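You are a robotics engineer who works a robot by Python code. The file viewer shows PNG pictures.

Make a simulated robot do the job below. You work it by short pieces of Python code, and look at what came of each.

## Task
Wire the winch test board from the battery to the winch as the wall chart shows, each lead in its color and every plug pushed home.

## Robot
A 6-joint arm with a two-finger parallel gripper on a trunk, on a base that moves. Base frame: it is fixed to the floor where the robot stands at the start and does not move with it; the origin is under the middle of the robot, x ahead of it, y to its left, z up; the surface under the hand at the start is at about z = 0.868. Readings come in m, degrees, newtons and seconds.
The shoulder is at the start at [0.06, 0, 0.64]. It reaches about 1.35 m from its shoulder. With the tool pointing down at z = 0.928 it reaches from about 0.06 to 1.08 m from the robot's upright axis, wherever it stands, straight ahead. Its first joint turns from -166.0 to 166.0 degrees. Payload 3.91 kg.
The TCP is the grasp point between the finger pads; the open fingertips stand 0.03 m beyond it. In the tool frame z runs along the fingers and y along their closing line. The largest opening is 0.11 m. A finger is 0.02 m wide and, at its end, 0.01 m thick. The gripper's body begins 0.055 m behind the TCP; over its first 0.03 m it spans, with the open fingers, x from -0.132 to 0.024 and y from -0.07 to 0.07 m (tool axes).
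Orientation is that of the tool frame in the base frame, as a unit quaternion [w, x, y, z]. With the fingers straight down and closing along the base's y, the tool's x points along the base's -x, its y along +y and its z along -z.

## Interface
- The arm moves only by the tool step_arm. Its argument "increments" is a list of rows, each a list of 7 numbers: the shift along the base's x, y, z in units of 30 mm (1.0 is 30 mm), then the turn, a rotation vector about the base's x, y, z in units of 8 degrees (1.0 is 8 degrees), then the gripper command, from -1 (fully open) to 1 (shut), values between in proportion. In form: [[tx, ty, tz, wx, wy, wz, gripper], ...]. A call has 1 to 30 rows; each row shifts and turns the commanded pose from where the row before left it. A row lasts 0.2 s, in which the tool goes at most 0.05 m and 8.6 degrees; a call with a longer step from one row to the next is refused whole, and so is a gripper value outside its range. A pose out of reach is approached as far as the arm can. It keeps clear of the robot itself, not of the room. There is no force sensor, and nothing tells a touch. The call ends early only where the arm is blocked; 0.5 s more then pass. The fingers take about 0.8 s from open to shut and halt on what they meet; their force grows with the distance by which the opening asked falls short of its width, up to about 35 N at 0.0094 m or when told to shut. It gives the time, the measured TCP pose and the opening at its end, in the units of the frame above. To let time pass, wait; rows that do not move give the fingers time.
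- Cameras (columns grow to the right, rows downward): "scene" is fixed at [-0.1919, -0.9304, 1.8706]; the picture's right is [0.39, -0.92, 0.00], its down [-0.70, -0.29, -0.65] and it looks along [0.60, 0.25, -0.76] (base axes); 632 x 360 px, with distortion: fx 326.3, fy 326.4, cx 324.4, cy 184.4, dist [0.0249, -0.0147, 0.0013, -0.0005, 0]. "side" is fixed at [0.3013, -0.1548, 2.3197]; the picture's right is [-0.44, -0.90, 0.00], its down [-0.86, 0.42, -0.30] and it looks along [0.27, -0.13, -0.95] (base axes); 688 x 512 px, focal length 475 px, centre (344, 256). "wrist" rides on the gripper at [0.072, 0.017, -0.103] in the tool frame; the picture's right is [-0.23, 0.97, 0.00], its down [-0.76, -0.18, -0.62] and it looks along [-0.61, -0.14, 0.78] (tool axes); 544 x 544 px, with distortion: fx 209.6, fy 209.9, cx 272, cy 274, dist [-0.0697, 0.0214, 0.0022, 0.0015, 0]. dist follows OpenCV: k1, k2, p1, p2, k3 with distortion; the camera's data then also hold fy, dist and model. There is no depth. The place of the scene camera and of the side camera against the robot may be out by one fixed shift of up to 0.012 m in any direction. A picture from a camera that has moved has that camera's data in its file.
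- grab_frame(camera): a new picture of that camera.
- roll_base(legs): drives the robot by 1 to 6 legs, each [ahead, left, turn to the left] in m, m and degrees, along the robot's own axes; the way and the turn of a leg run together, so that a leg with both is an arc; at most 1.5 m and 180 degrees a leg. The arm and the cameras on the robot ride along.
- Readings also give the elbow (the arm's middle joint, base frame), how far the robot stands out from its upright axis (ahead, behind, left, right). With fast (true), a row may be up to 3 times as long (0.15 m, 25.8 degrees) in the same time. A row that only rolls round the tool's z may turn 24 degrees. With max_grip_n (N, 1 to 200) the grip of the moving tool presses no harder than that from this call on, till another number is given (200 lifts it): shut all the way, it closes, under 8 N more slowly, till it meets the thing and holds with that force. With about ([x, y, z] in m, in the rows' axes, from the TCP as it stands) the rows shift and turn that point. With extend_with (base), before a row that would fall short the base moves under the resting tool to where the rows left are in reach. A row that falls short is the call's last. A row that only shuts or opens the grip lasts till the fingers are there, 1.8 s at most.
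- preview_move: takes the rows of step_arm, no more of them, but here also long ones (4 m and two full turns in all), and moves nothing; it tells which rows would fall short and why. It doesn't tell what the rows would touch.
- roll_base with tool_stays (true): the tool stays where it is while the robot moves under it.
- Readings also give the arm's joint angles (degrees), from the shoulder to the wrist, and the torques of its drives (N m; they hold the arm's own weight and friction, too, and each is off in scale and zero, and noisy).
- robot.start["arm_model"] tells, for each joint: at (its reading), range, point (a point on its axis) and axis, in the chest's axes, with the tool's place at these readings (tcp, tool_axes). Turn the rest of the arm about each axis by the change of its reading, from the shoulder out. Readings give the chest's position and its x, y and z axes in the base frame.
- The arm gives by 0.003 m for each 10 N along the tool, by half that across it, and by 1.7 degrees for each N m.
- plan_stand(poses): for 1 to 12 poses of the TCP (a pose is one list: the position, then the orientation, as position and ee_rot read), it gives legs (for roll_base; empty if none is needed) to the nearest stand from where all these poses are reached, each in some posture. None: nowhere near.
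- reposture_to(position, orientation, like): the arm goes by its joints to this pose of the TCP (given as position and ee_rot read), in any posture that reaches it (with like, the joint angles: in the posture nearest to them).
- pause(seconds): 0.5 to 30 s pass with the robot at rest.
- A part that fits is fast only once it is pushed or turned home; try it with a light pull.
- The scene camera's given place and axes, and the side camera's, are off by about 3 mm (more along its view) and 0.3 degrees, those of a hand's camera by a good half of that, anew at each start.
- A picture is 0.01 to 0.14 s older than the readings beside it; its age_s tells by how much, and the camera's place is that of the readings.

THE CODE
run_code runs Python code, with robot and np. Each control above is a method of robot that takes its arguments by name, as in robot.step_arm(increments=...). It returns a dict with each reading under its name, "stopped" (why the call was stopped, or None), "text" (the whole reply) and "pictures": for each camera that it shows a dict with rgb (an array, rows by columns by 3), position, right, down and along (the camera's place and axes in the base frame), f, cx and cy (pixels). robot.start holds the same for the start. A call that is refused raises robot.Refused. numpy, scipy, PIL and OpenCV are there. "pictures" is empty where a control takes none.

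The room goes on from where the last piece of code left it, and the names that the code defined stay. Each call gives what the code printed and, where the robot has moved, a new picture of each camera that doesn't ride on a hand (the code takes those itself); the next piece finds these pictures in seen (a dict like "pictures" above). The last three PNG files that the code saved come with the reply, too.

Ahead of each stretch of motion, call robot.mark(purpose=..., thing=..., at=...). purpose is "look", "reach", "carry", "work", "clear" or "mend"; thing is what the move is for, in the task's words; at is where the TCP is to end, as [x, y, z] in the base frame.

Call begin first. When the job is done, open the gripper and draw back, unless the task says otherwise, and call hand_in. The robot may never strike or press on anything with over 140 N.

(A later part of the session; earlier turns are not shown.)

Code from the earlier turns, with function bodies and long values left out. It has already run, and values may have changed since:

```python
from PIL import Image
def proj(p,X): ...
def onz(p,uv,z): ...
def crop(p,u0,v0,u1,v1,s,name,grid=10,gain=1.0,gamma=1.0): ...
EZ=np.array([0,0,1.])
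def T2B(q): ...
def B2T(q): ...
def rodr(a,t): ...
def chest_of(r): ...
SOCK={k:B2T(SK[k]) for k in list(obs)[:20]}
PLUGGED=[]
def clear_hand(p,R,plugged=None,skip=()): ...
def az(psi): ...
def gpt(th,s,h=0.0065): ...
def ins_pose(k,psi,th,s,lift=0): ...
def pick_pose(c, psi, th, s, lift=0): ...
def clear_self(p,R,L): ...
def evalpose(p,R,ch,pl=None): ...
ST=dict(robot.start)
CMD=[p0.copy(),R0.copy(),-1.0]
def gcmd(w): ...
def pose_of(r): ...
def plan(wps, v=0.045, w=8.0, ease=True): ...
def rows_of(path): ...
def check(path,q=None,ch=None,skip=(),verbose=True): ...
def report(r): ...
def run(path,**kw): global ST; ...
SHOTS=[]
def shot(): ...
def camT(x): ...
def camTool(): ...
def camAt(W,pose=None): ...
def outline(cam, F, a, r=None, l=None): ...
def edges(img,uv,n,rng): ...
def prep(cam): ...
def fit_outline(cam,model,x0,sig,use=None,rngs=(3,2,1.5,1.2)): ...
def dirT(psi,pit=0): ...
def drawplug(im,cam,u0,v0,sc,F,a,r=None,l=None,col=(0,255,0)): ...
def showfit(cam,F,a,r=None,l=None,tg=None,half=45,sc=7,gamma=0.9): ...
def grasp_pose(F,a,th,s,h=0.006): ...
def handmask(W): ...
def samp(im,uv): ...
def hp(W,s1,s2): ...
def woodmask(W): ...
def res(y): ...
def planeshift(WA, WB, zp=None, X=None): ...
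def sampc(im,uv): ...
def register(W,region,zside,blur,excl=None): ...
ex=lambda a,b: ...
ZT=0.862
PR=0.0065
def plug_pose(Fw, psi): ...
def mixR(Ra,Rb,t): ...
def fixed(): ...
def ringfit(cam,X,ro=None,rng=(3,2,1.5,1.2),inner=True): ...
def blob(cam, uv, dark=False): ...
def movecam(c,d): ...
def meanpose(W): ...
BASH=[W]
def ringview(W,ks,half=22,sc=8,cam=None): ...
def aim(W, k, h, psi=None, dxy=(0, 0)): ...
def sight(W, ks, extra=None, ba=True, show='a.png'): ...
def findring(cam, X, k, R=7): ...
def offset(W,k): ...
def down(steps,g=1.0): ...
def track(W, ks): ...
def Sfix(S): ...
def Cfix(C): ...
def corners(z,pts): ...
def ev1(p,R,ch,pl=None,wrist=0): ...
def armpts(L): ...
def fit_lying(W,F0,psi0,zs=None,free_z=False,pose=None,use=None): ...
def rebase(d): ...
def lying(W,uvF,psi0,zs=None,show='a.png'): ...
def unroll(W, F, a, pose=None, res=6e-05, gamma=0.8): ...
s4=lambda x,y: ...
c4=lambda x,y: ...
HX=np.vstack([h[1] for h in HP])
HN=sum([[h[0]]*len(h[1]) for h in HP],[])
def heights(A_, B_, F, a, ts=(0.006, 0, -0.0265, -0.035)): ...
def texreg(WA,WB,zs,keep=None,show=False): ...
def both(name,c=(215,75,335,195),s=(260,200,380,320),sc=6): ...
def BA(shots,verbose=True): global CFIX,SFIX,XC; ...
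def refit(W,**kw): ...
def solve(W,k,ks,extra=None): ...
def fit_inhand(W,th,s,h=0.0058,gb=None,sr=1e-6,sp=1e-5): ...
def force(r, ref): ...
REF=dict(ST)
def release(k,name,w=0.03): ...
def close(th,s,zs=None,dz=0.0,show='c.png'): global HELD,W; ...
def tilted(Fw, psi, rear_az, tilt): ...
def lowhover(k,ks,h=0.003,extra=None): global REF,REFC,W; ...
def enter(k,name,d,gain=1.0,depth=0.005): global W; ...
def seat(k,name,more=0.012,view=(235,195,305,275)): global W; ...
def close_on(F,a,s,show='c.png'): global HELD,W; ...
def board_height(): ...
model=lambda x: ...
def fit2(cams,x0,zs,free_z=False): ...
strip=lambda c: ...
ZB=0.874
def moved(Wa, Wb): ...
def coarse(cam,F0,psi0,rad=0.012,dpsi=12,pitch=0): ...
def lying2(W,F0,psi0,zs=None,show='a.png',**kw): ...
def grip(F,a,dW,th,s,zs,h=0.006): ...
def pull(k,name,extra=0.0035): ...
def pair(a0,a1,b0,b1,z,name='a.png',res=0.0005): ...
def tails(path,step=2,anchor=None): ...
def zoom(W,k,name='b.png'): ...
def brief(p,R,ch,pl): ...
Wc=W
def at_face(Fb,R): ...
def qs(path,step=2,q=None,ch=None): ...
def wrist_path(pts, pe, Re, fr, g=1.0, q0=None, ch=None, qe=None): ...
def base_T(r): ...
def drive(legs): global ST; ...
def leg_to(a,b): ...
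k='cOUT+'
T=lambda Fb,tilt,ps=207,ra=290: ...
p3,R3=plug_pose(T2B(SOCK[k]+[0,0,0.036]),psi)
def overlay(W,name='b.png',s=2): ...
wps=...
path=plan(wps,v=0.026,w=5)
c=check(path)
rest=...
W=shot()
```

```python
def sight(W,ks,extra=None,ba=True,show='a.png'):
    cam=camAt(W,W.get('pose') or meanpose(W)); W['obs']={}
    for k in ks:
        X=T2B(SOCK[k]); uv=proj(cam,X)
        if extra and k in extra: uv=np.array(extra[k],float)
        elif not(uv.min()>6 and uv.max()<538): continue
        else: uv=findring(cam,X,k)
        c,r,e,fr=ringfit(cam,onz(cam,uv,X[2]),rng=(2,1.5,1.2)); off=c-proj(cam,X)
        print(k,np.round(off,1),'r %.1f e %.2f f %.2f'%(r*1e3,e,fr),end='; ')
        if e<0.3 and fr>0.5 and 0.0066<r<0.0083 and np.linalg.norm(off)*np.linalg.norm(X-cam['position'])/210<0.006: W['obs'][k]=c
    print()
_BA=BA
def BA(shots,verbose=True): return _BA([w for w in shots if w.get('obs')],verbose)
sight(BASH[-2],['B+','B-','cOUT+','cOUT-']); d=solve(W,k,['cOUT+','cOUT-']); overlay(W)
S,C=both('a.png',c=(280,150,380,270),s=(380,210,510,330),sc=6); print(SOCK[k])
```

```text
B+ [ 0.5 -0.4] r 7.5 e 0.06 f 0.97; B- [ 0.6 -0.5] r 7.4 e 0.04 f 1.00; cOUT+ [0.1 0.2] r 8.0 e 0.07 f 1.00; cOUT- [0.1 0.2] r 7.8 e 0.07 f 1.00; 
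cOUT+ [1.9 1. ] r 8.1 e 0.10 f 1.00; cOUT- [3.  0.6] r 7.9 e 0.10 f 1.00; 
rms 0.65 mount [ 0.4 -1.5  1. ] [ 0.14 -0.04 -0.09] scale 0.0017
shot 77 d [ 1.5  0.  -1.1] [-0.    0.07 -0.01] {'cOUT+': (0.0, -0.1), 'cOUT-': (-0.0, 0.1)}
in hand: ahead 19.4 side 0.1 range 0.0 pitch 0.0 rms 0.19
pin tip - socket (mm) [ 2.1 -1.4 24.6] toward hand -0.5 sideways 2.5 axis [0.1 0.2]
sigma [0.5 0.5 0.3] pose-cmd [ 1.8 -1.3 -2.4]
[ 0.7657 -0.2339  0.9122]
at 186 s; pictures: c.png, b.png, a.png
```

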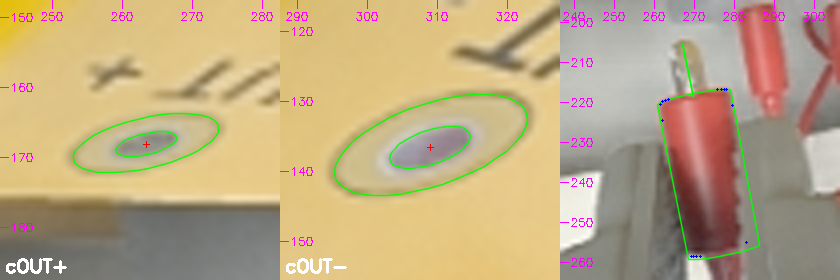

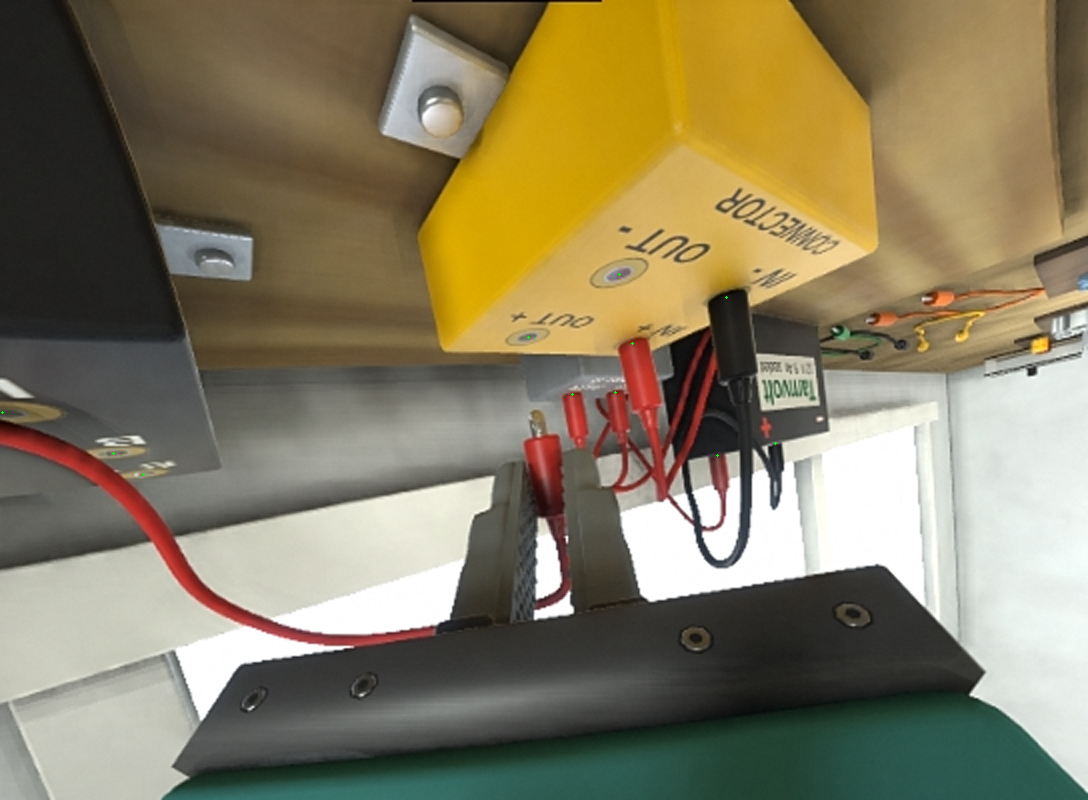

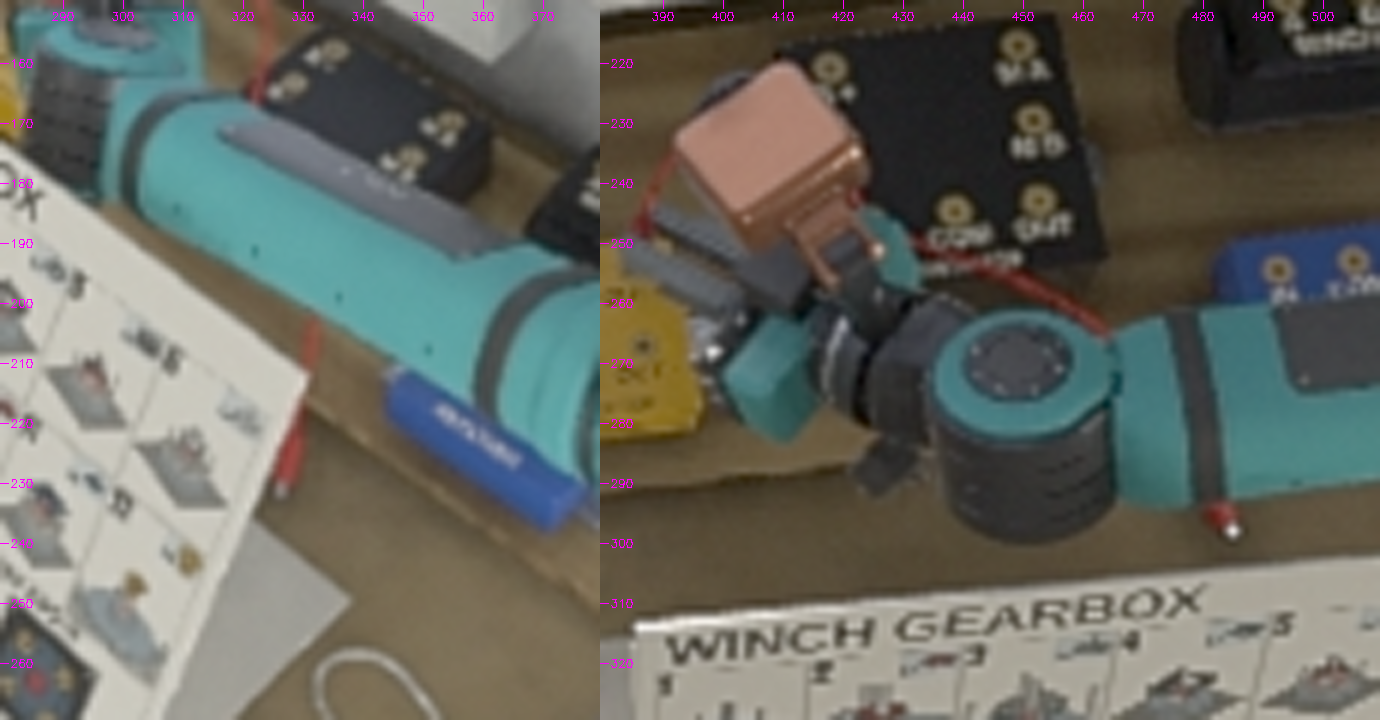

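```python
d=lowhover(k,['cOUT+','cOUT-'],h=0.004); zoom(W,k)
```

```text
n=4 hand 36 body/contactor@2 arm 23 fore/card@1 self 49 jm 69 dq 1 min|j6| 43 q [  3.  26.  78. -62.  43.  79.]
t=187.2 TCP(bench) [ 0.7474 -0.2504  0.9545] err mm [ 1.1 -0.6 -2.9] deg [-0.03  0.23 -0.19] open 0.0117 q [  3.5  26.1  78.4 -62.4  42.2  79.5] stopped None
cOUT+ [1.  7.1] r 7.2 e 0.16 f 0.64; cOUT- [0.6 1.6] r 8.0 e 0.15 f 0.89; 
rms 1.47 mount [ 0.2 -1.4  1. ] [ 0.14  0.02 -0.06] scale 0.0018
shot 78 d [ 2.6  0.3 -2.3] [-0.7   2.36 -0.04] {'cOUT+': (-0.1, -2.8), 'cOUT-': (0.0, 0.4)}
in hand: ahead 19.5 side 0.1 range 0.0 pitch 0.0 rms 0.14
pin tip - socket (mm) [-0.3  0.5  1. ] toward hand -0.1 sideways -0.5 axis [-2.6 -1. ]
sigma [0.6 0.5 0.2] pose-cmd [ 3.  -0.1 -4.2]
at 187 s; pictures: scene, side, c.png, b.png
```

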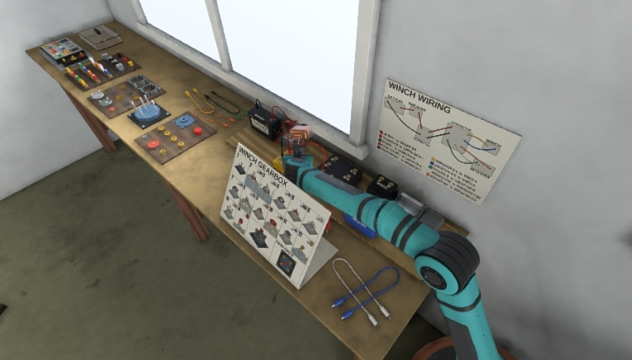

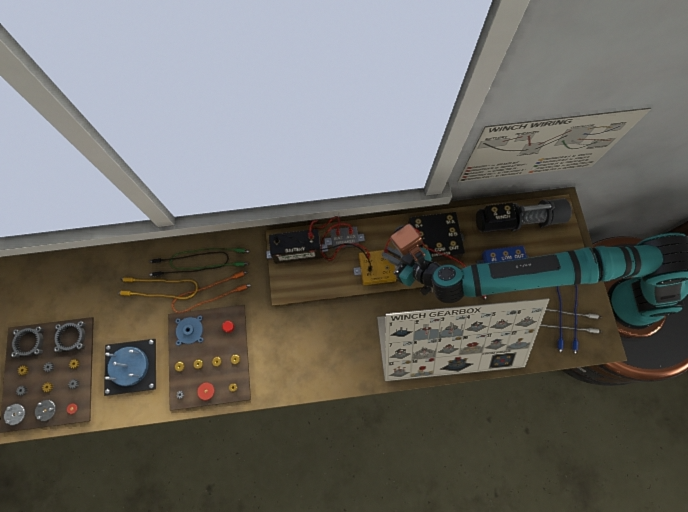

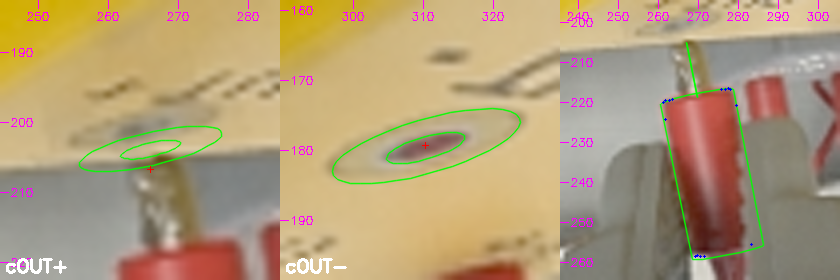

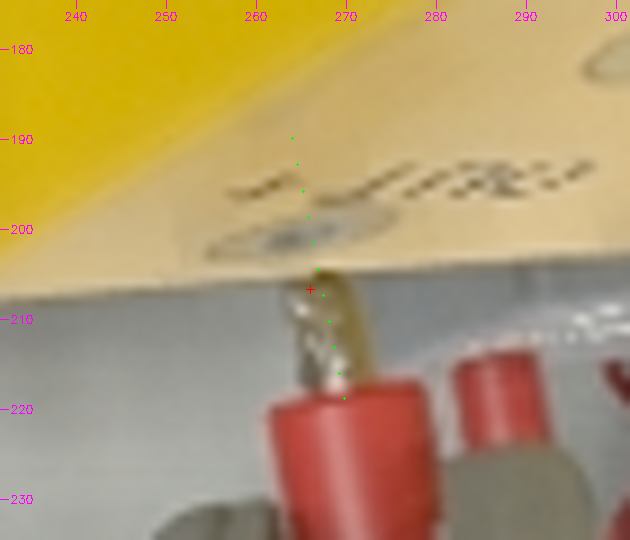

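```python
W['obs'][k]=np.array([264.9,200.4]); rel=BA(BASH); d=offset(W,k); print(rel(k),B2T(W['pose'][0]-W['cmd'][0])*1e3)
```

```text
rms 0.65 mount [ 0.4 -1.5  1. ] [ 0.16 -0.06 -0.1 ] scale 0.0018
shot 78 d [ 1.   0.1 -1.1] [-0.   -0.17  0.08] {'cOUT+': (0.1, 0.1), 'cOUT-': (-0.1, -0.1)}
pin tip - socket (mm) [-0.2  0.8  3.2] toward hand -0.4 sideways -0.7 axis [-0.1 -0.3]
[0.6 0.5 0.2] [ 1.4373 -0.286  -2.9442]
at 187 s; pictures: none, as the robot has not moved
```

```python
enter(k,'red plug in connector OUT +',d,gain=1.2,depth=0.0045)
```

```text
t=188.1 TCP(bench) [ 0.749  -0.251   0.9481] err mm [ 2.4 -0.3 -1.5] deg [ 0.21  0.02 -0.12] open 0.0117 q [  3.6  26.1  79.  -63.3  41.8  80.5] stopped None
force [2.9 3.3]
in hand: ahead 19.4 side 0.1 range 0.0 pitch 0.0 rms 0.15
at 188 s; pictures: scene, side, b.png
```

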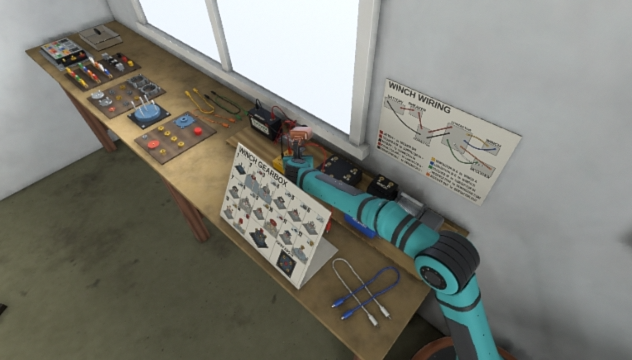

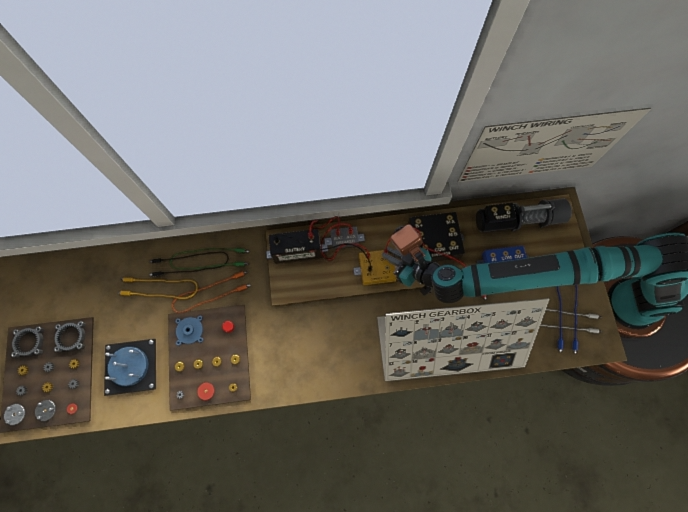

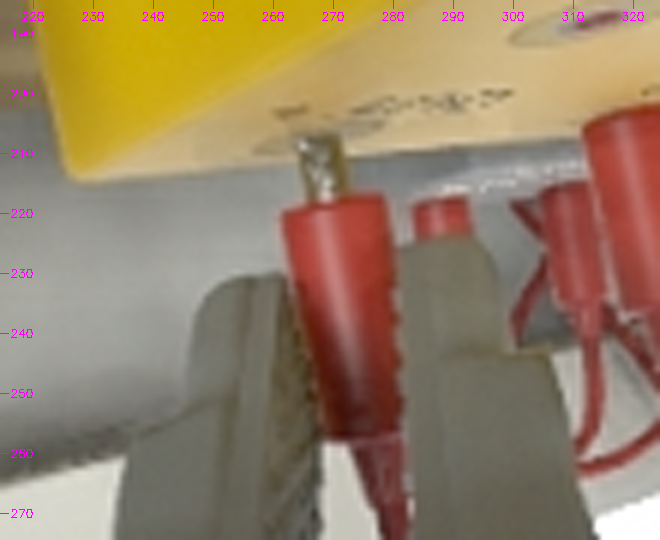

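```python
ok=seat(k,'red plug in connector OUT +',more=0.012); print(ok)
S,C=pair(0.55,0.85,-0.62,-0.25,ZT+PR)
pl=PLUGGED+['cOUT+']
for ps in(210,220,230,240):
    for th in(14,18,22):
        print(ps,th,ev1(*grasp_pose(T2B([0.607,-0.520,ZT+PR]),az(ps),th,1),chest_of(ST),pl))
for th in(14,18,22):
    print(th,' '.join('%d:%3.0f'%(ps,clear_hand(*ins_pose('B+',ps,th,1),pl)[0]*1e3) for ps in range(160,225,5)))
```

```text
t=189.6 TCP(bench) [ 0.7485 -0.2511  0.9411] err mm [ 1.9 -0.4  3.5] deg [ 0.55 -0.26  0.1 ] open 0.0117 q [  3.5  26.2  79.8 -65.   41.3  82.3] stopped None
press force [11.7  7.7] hand sank 7.0 mm
in hand: ahead 19.4 side 0.0 range 0.0 pitch 0.0 rms 0.19
t=190.7 TCP(bench) [ 0.7485 -0.251   0.9417] err mm [ 1.9 -0.3 -5.8] deg [-0.32  0.29 -0.03] open 0.0117 q [  3.6  26.1  79.3 -63.   41.8  80.3] stopped None
pull force [-13.4  -5.5] hand rose 0.6 mm
True
210 14 hand=-6 housing/contactor | q=[ 8 15 90 11 83 50] arm=73 fore/card self=37
210 18 hand=-16 housing/contactor | q=[ 9 16 89 14 86 49] arm=82 wrist/contactor self=34
210 22 hand=-26 housing/contactor | q=[10 17 88 17 88 48] arm=75 wrist/contactor self=32
220 14 hand=-6 housing/contactor | q=[ 7 16 89 10 85 41] arm=66 fore/card self=32
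220 18 hand=-16 housing/contactor | q=[ 8 18 88 12 88 41] arm=74 fore/card self=29
220 22 hand=-26 housing/contactor | q=[ 9 19 87 14 91 40] arm=79 wrist/contactor self=26
230 14 hand=-6 housing/contactor | q=[ 7 17 88  8 87 33] arm=57 fore/card self=27
230 18 hand=-16 housing/contactor | q=[ 7 19 86 10 90 32] arm=64 fore/card self=24
230 22 hand=-23 housing/contactor | q=[ 8 20 85 12 94 32] arm=70 fore/card self=21
240 14 hand=-2 housing/contactor | q=[ 6 18 87  6 88 24] arm=48 fore/card self=23
240 18 hand=-3 housing/contactor | q=[ 6 19 85  7 92 24] arm=53 fore/card self=20
240 22 hand=-7 housing/contactor | q=[ 7 21 84  9 96 23] arm=57 fore/card self=17
14 160:  6 165: 12 170: 12 175: 12 180: 12 185: 12 190: 12 195: 12 200: 12 205:  8 210:  3 215: -2 220: -9
18 160:  5 165: 18 170: 16 175: 16 180: 18 185: 19 190: 19 195: 17 200: 15 205: 11 210:  6 215:  0 220: -7
22 160:  7 165: 19 170: 19 175: 18 180: 20 185: 21 190: 21 195: 20 200: 17 205: 13 210:  8 215:  2 220: -5
at 191 s; pictures: scene, side, b.png, a.png
```

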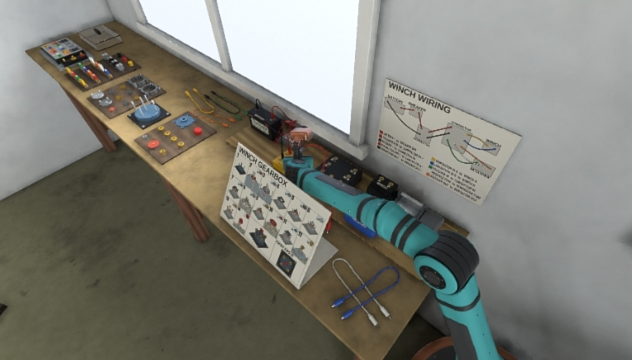

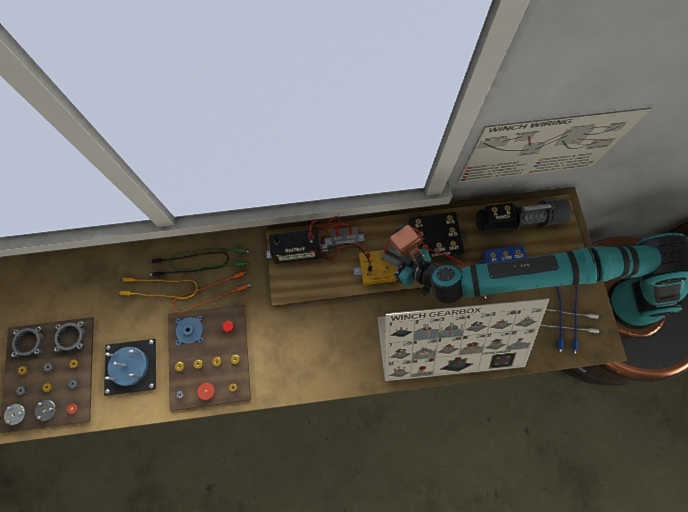

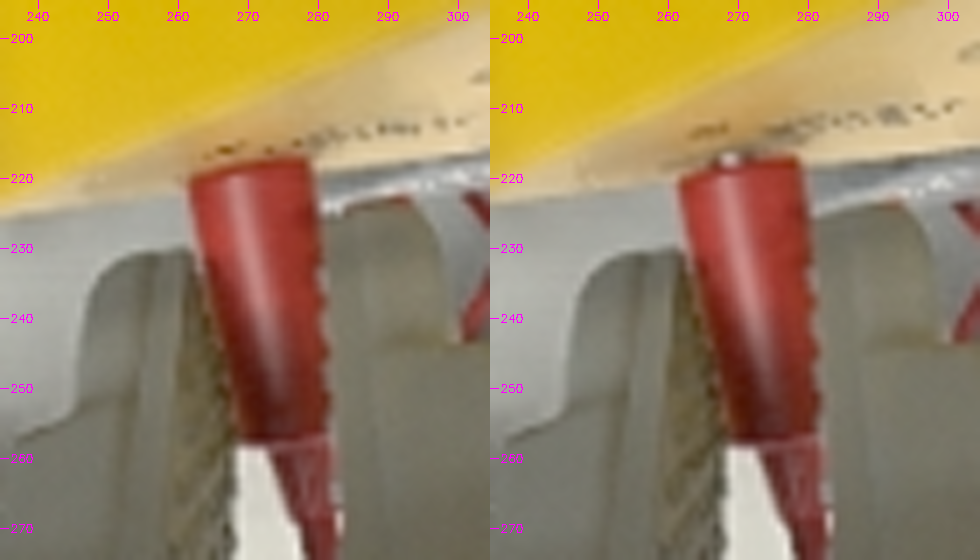

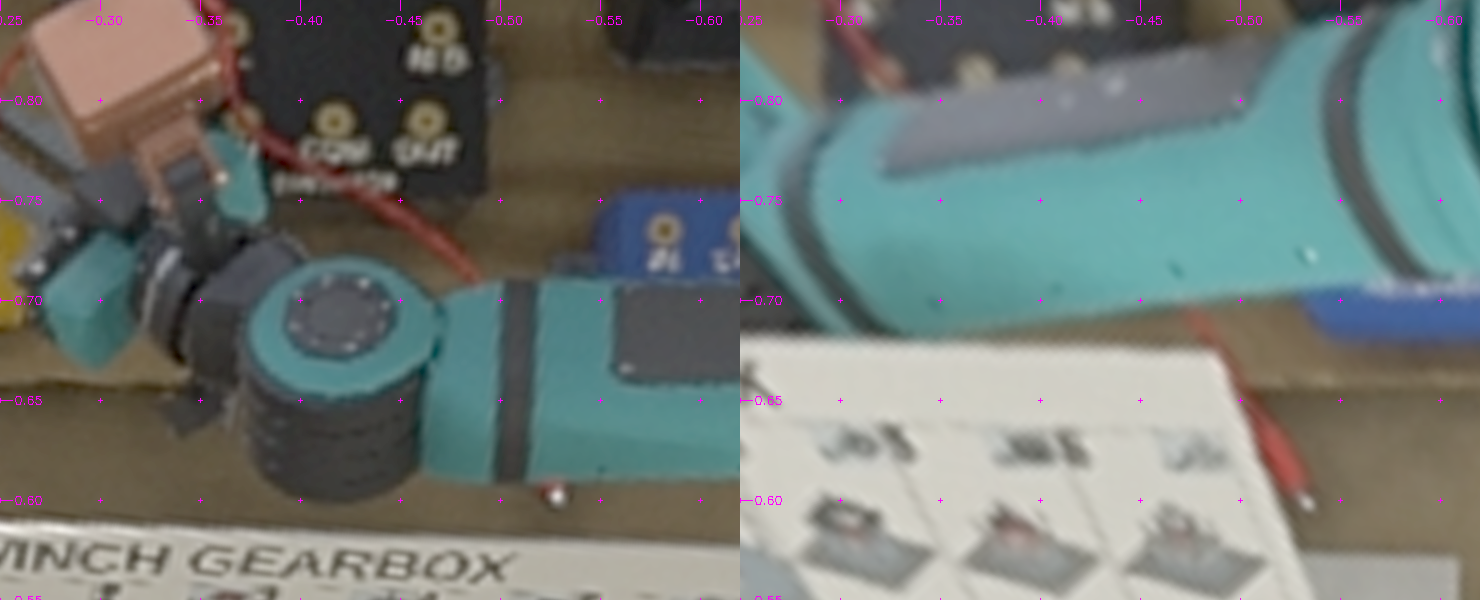

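```python
robot.mark(purpose='work',thing='press home red plug in connector OUT +',at=[float(v) for v in CMD[0]-[0,0,0.011]])
run(down([0.0055,0.0055])); print(force(ST,REF)); W1=shot()
run(down([-0.006])); print(force(ST,REF)); W=shot()
Image.fromarray(np.hstack([crop(w,235,195,305,275,7,None,gamma=0.7) for w in SHOTS[-2:]])).save('b.png')
```

```text
t=191.6 TCP(bench) [ 0.7484 -0.2524  0.9422] err mm [ 1.8 -1.7  5.7] deg [ 1.01 -0.35  0.19] open 0.0117 q [  3.6  26.   80.2 -65.7  40.8  83.1] stopped None
[10.   8.7]
t=192.3 TCP(bench) [ 0.7484 -0.252   0.9425] err mm [ 1.8 -1.2  0. ] deg [ 0.17 -0.13  0.06] open 0.0117 q [  3.6  26.2  79.8 -64.5  41.4  81.8] stopped None
[2.  2.4]
at 193 s; pictures: scene, side, b.png
```

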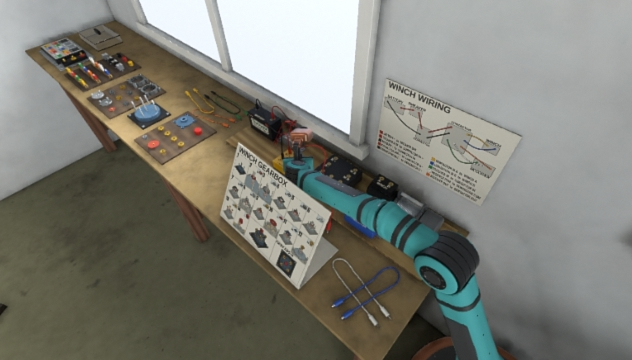

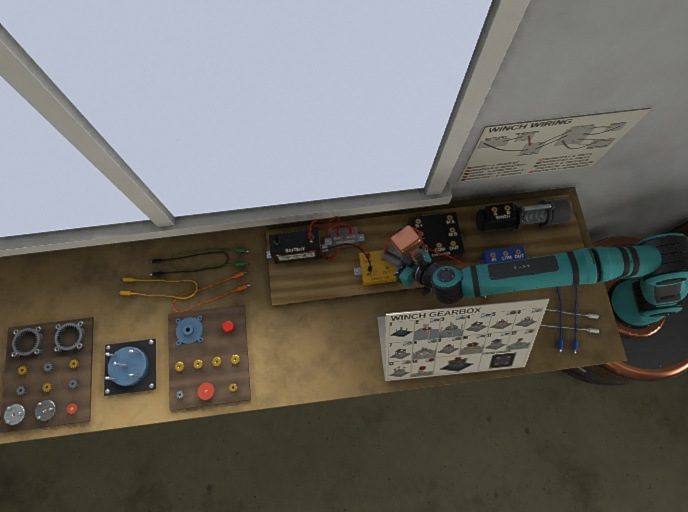

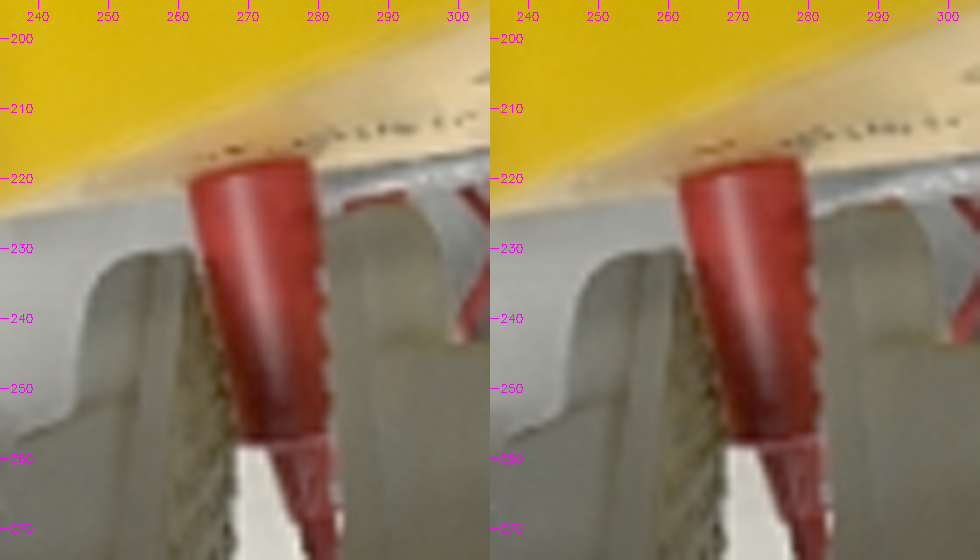

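```python
ch=chest_of(ST)
for th in(4,7): print('first',th,ev1(*grasp_pose(T2B([0.608,-0.521,ZT+PR]),az(212),th,1),ch,pl))
for Fb,ps,th in(([0.605,-0.53],250,24),([0.60,-0.535],247,25),([0.605,-0.535],255,24),([0.598,-0.54],250,26)):
    print(Fb,ps,th,ev1(*grasp_pose(T2B(Fb+[ZT+PR]),az(ps),th,1),ch,pl))
for ps in(175,185,195,205): print('B+',ps,ev1(*ins_pose('B+',ps,25,1),ch,pl))
p0,R0=CMD[0].copy(),CMD[1].copy(); g=gcmd(0.03)
yaw=lambda R,d:rodr(EZ,np.radians(d))@R
F0=T2B([0.608,-0.521,ZT+PR]); pg,Rg=grasp_pose(F0,az(212),6,1); R1=yaw(R0,8); R2=yaw(R0,18)
wps=[(p0-R0[:,2]*0.022,R1,g),(p0-R0[:,2]*0.022-R2[:,2]*0.035+[0,0,0.02],R2,g),(T2B([0.69,-0.40,1.04]),mixR(R2,Rg,0.45),g),(T2B([0.635,-0.495,0.985]),mixR(R2,Rg,0.92),g),(pg+[0,0,0.032],Rg,g)]
path=plan(wps,v=0.035,w=7); c=check(path); qs(path,2)
```

```text
first 4 hand=2 cam/rib12 | q=[ 6 13 93  3 76 52] arm=46 fore/card self=42
first 7 hand=9 cam/rib12 | q=[ 6 14 92  6 78 51] arm=55 fore/card self=40
[0.605, -0.53] 250 24 hand=18 housing/contactor | q=[ 5 21 84  6 98 15] arm=45 fore/card self=12
[0.6, -0.535] 247 25 hand=15 housing/contactor | q=[ 6 21 84  8 99 18] arm=47 fore/card self=12
[0.605, -0.535] 255 24 hand=22 housing/board | q=[ 5 21 84  4 99 11] arm=38 fore/card self=11
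[0.598, -0.54] 250 26 hand=17 housing/board | q=[  5  21  84   7 100  15] arm=42 fore/card self=11
B+ 175 hand=20 cam/contactor | q=[  5  31  72 -65  85 102] arm=44 fore/card self=21
B+ 185 hand=23 cam/contactor | q=[  5  27  78 -68  75 101] arm=46 fore/card self=28
B+ 195 hand=21 cam/contactor | q=[  6  24  84 -70  65  99] arm=51 wrist/contactor self=34
B+ 205 hand=14 cam/contactor | q=[  7  21  89 -73  54  96] arm=49 wrist/contactor self=40
n=15 hand 17 cam/card@11 arm 26 wrist/card@3 self 37 jm 32 dq 13 min|j6| 27 q [ 6. 13. 89.  5. 81. 52.]
0 True [ 0.74  -0.256  0.946] [  4.  25.  81. -64.  38.  79.] self 50 hand 25 body/contactor arm 27 fore/card
2 True [ 0.719 -0.289  0.989] [  5.  19.  86. -54.  27.  63.] self 54 hand 63 fing/contactor arm 38 fore/card
4 True [ 0.706 -0.335  1.019] [  4.  16.  83. -32.  40.  48.] self 55 hand 73 body/card arm 39 wrist/card
6 True [ 0.695 -0.383  1.038] [  5.  14.  81. -21.  55.  44.] self 52 hand 57 body/card arm 62 wrist/card
8 True [ 0.677 -0.427  1.036] [  5.  13.  80. -13.  67.  45.] self 45 hand 35 cam/card arm 71 wrist/card
10 True [ 0.651 -0.47   1.013] [ 5. 12. 82. -5. 77. 48.] self 40 hand 18 cam/card arm 64 wrist/card
12 True [ 0.633 -0.499  0.975] [ 6. 13. 85.  2. 83. 51.] self 37 hand 24 cam/card arm 54 wrist/card
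14 True [ 0.628 -0.509  0.925] [ 6. 13. 89.  5. 81. 52.] self 38 hand 18 cam/rib13 arm 55 wrist/card
at 193 s; pictures: none, as the robot has not moved
```

```python
def release(k,name,w=0.03,dz=-0.0028):
    PLUGGED.append(k); p=CMD[0]+[0,0,dz]; R=CMD[1]
    robot.mark(purpose='clear',thing=name,at=[float(v) for v in p-R[:,2]*0.05])
    run([(p,R,gcmd(0.012)),(p,R,gcmd(w))] if dz else [(p,R,gcmd(w))])
pg,Rg=grasp_pose(F0,az(218),8,1)
wps[2:]=[(T2B([0.695,-0.40,1.04]),mixR(R2,Rg,0.45),g),(T2B([0.645,-0.49,0.985]),mixR(R2,Rg,0.92),g),(pg+[0,0,0.032],Rg,g)]
release('cOUT+','red plug in connector OUT +',w=0.028,dz=0)
path=plan(wps,v=0.035,w=7); c=check(path)
if c['hand']>0.012 and c['arm']>0.02:
    run(path[:3]); robot.mark(purpose='reach',thing='red lead, second plug',at=[float(v) for v in pg]); run(path[3:])
    W=shot(); F,a,dW=lying2(W,F0,212,ZT); overlay(W)
    S,C=both('c.png',c=(280,130,380,250),s=(380,200,510,320),sc=6)
```

```text
t=193.3 TCP(bench) [ 0.7472 -0.2532  0.9403] err mm [ 0.6 -2.5 -2.2] deg [ 0.16 -0.01 -0.02] open 0.0278 q [  3.5  26.1  80.1 -64.7  41.3  82.1] stopped None
n=15 hand 23 cam/rib13@14 arm 27 fore/card@0 self 33 jm 30 dq 14 min|j6| 27 q [ 6. 14. 88.  6. 83. 45.]
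t=194.7 TCP(bench) [ 0.7221 -0.2883  0.9877] err mm [ 3.2  1.2 -1.2] deg [ 0.05 -0.32 -0.15] open 0.0295 q [  5.   18.7  86.1 -54.2  26.6  63.2] stopped None
t=197.6 TCP(bench) [ 0.6299 -0.5052  0.9227] err mm [ 2.8  0.9 -2.9] deg [ 0.09  0.2  -0.18] open 0.0295 q [ 6.6 14.2 88.2  5.9 82.9 45.2] stopped None
face [ 0.6056 -0.5281  0.8685] psi 202.9 rms 0.39 | by size dz 3.6 | pose-cmd [ 1.3  1.1 -1.2]
at 198 s; pictures: scene, side, a.png, b.png, c.png
```

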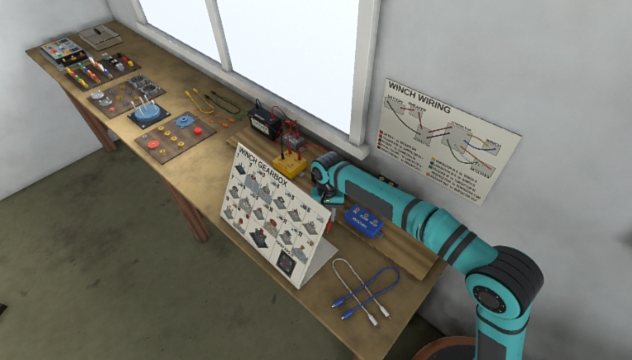

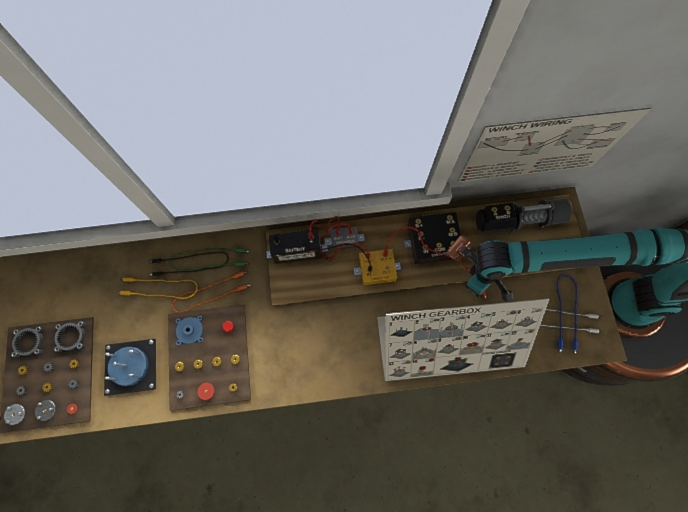

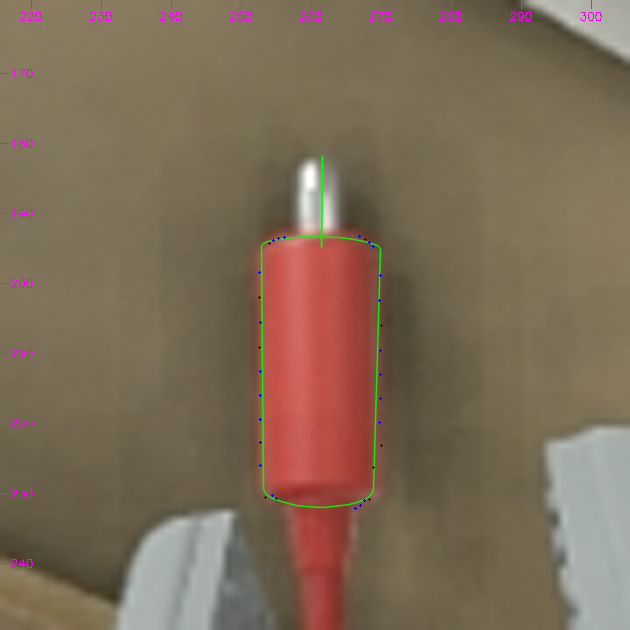

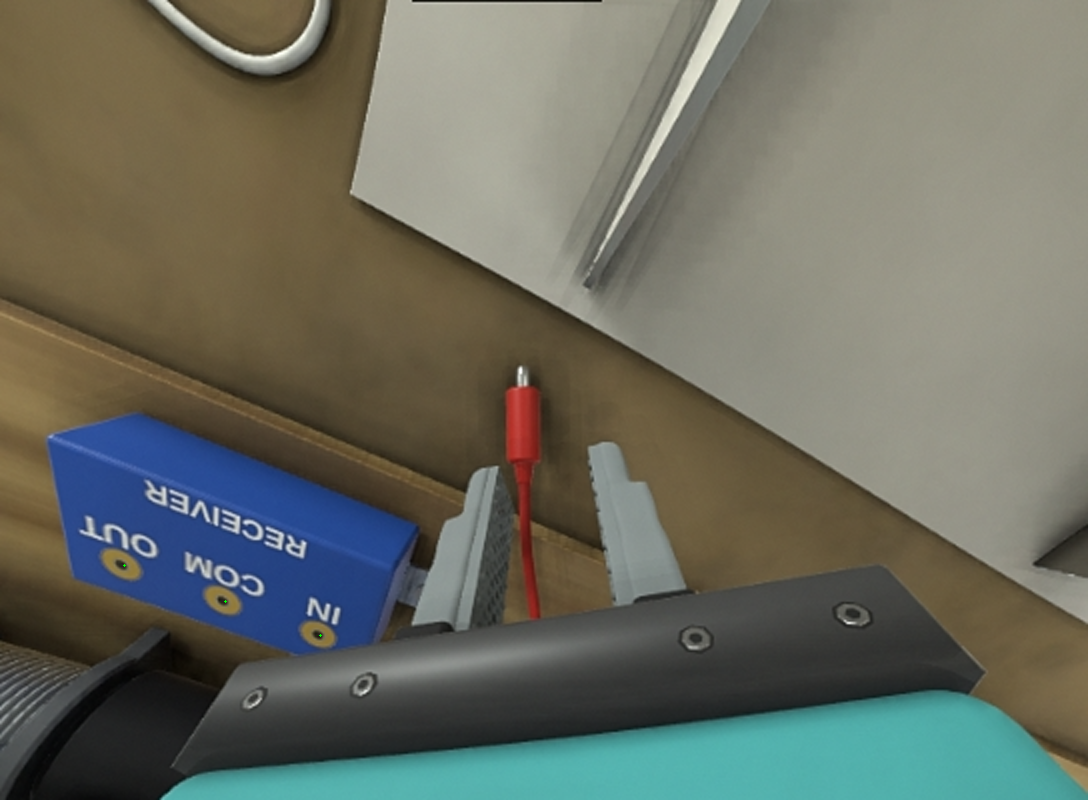

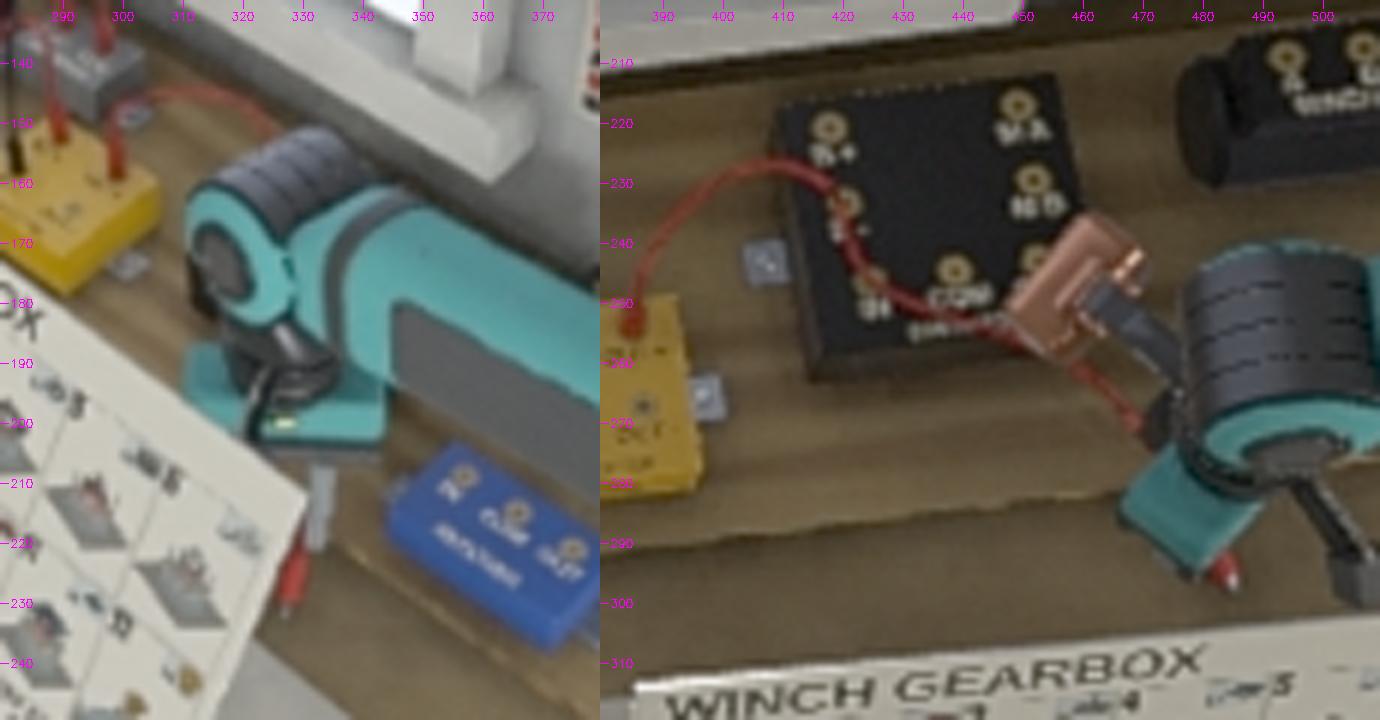

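```python
sight(W,['rIN','rCOM','rOUT']); BASH.append(W); BA(BASH)
cam=camAt(W,W['pose']); F,a,x=fit2([cam],[F[0],F[1],203,8,0],ZT)
i1=showfit(cam,F,a,sc=6,gamma=0.7); cs=Cfix(C); i2=showfit(cs,F,a,half=15,sc=18,gamma=0.7); Image.fromarray(np.hstack([i1,i2[:i1.shape[0]]])).save('a.png')
print(B2T(W['pose'][0]-W['cmd'][0])*1e3)
```

```text
rIN [-0.9 -0.1] r 7.3 e 0.08 f 0.53; rCOM [-1.2 -0.1] r 7.3 e 0.08 f 0.94; rOUT [-1.5 -0.1] r 7.3 e 0.08 f 1.00; 
rms 0.64 mount [ 0.4 -1.5  1. ] [ 0.15 -0.06 -0.11] scale 0.0021
shot 84 d [ 0.2  0.4 -0.2] [0.02 0.   0.  ] {'rIN': (-0.0, 0.0), 'rCOM': (0.0, 0.0), 'rOUT': (0.0, -0.0)}
face [ 0.6054 -0.5278  0.8685] psi 203.1 pitch -5.8 dz 0.0 rms 0.38
[ 1.5359  1.4939 -1.4096]
at 198 s; pictures: a.png
```

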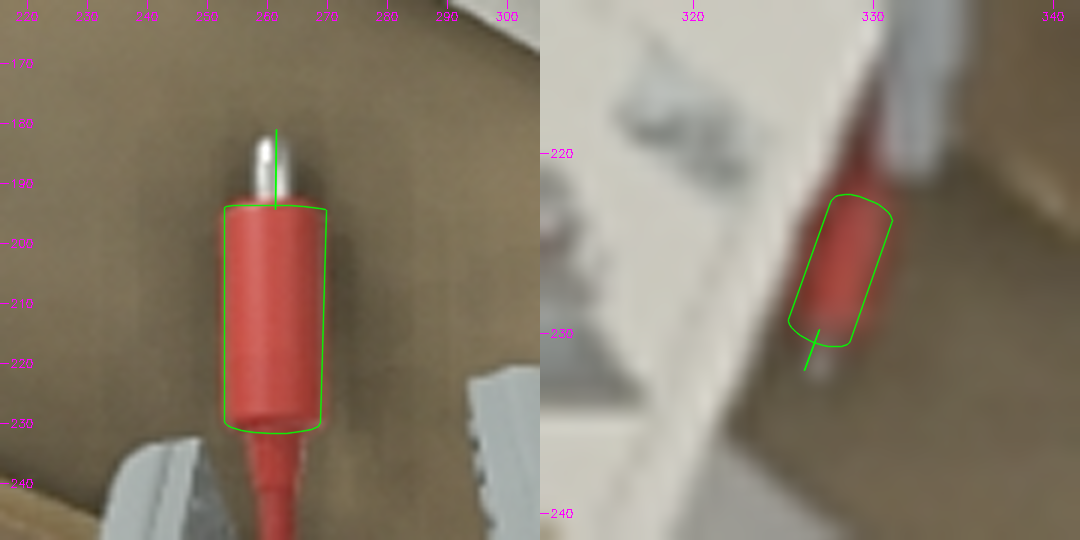

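```python
Ff=F.copy(); Ff[2]=ZT+PR; dW=W['pose'][0]-W['cmd'][0]
pg,Rg=grasp_pose(Ff,az(206),8,1,0.0055); pg=pg-dW*[1,1,0.7]
path=plan([(pg+[0,0,0.012],Rg,CMD[2]),(pg,Rg,CMD[2])],v=0.02); c=check(path)
F2=T2B([0.603,-0.538,ZT+PR]); pa,Ra=grasp_pose(F2,az(252),15,1,0.005); pa=pa-dW*[1,1,0.7]
if c['hand']>0.002:
    run(path); run([(pg,Rg,1.0)]); W=shot(); crop(W,225,180,315,290,6,'c.png',gamma=0.7)
    path=plan([((pg+pa)/2+[0,0,0.007],mixR(Rg,Ra,0.5),1.),(pa,Ra,1.)],v=0.02,w=7); c=check(path)
    if c['hand']>0.002 and 0.0105<ST['opening']<0.0135:
        robot.mark(purpose='carry',thing='red lead, turn its second plug along the strip to grip it at the plugging angle',at=[float(v) for v in pa]); run(path)
        run([(pa,Ra,gcmd(0.023))]); W=shot(); F,a,dW=lying2(W,F2,250,ZT,rad=0.008); overlay(W)
```

```text
n=4 hand 9 cam/rib12@3 arm 57 fore/card@3 self 36 jm 33 dq 5 min|j6| 78 q [ 7. 13. 93.  7. 78. 56.]
t=199.0 TCP(bench) [ 0.6268 -0.5173  0.8952] err mm [1.1 1.4 0.1] deg [ 0.88 -1.7   0.14] open 0.0295 q [ 6.3 12.7 93.2  5.3 77.2 56.8] stopped None
t=199.5 TCP(bench) [ 0.6267 -0.5183  0.8959] err mm [0.9 0.4 0.8] deg [ 0.74 -1.88  0.51] open 0.0116 q [ 6.3 12.7 93.2  5.2 77.3 56.6] stopped None
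n=8 hand 6 housing/contactor@4 arm 34 fore/card@7 self 19 jm 25 dq 6 min|j6| 79 q [ 4. 17. 88.  4. 90. 14.]
t=201.6 TCP(bench) [ 0.6114 -0.515   0.8957] err mm [ 1.5 -1.5 -0.4] deg [-0.07  0.12 -0.13] open 0.0116 q [ 4.6 16.6 88.4  3.8 89.3 13.6] stopped None
t=202.2 TCP(bench) [ 0.6115 -0.5144  0.894 ] err mm [ 1.6 -0.8 -2.1] deg [-0.07  0.12 -0.13] open 0.0229 q [ 4.7 16.7 88.3  3.8 89.4 13.6] stopped None
face [ 0.5995 -0.5395  0.8685] psi 238.3 rms 0.20 | by size dz 0.8 | pose-cmd [ 1.3 -0.7 -0.4]
at 202 s; pictures: scene, side, c.png, a.png, b.png
```

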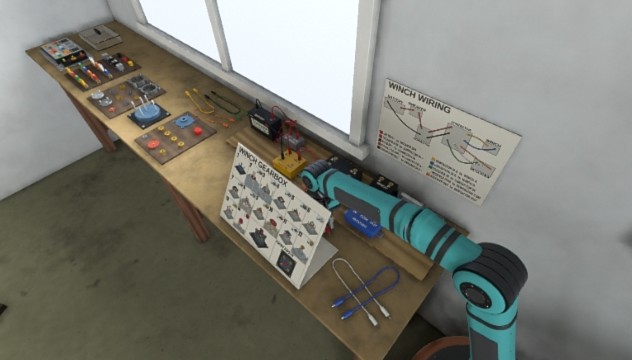

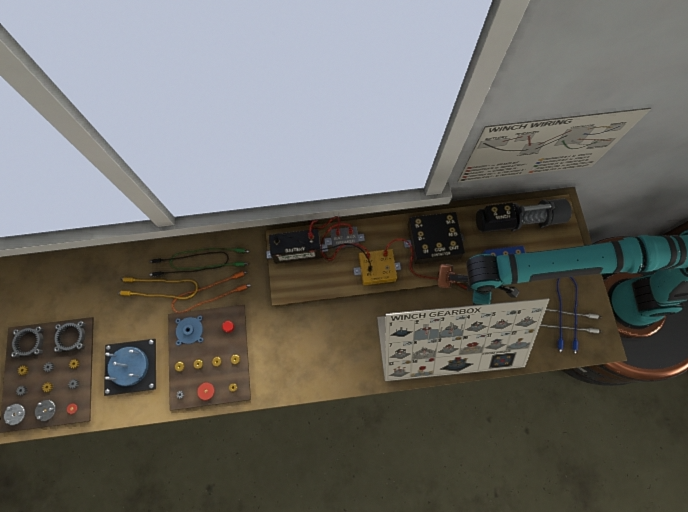

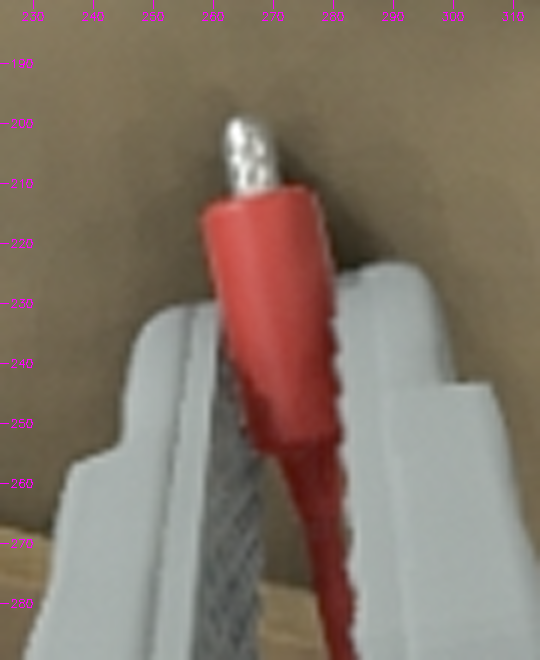

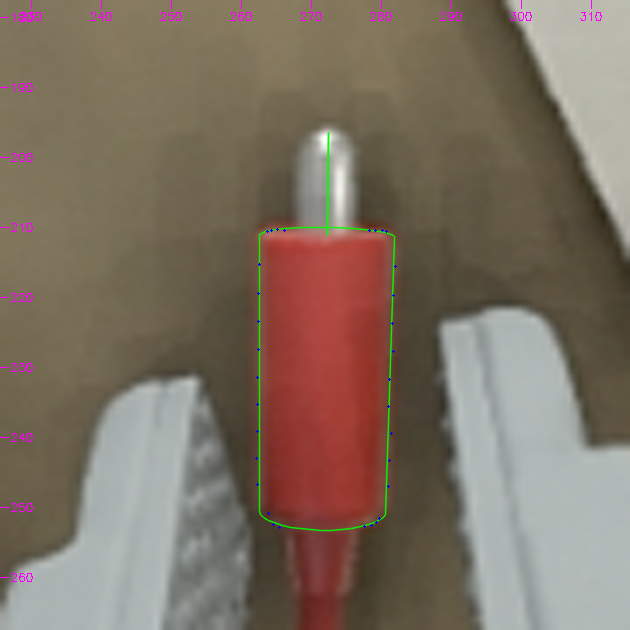

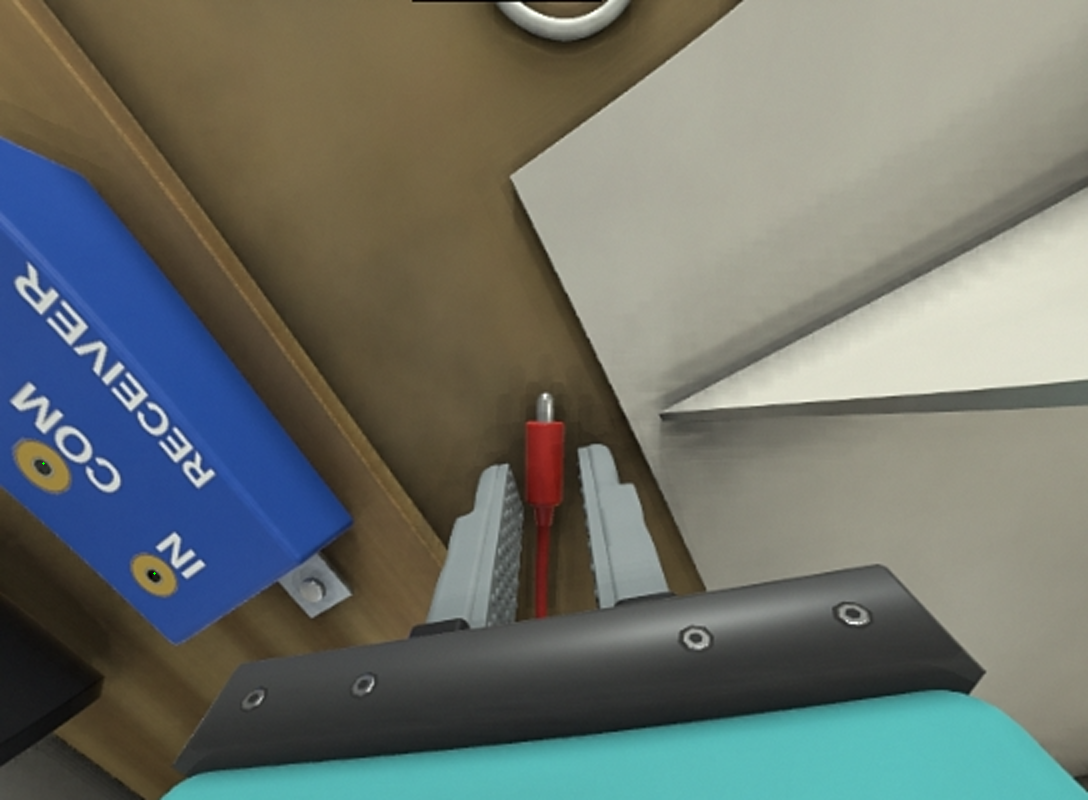

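```python
m=np.array([n=='housing' for n in HN])&(HX[:,2]>-0.066); HX[m,2]=-0.053
for ps,th in((243,22),(246,23),(248,24),(250,25)): print(ps,th,ev1(*grasp_pose(F,az(ps),th,1),chest_of(ST)))
S,C=pair(0.55,0.85,-0.62,-0.2,ZB)
```

```text
243 22 hand=8 housing/contactor | q=[ 6 19 86  8 95 21] arm=49 fore/card self=16
246 23 hand=14 housing/contactor | q=[ 6 20 85  7 97 19] arm=46 fore/card self=14
248 24 hand=15 housing/board | q=[ 5 20 85  7 98 17] arm=44 fore/card self=13
250 25 hand=12 housing/board | q=[ 5 21 84  7 99 15] arm=42 fore/card self=11
at 202 s; pictures: a.png
```

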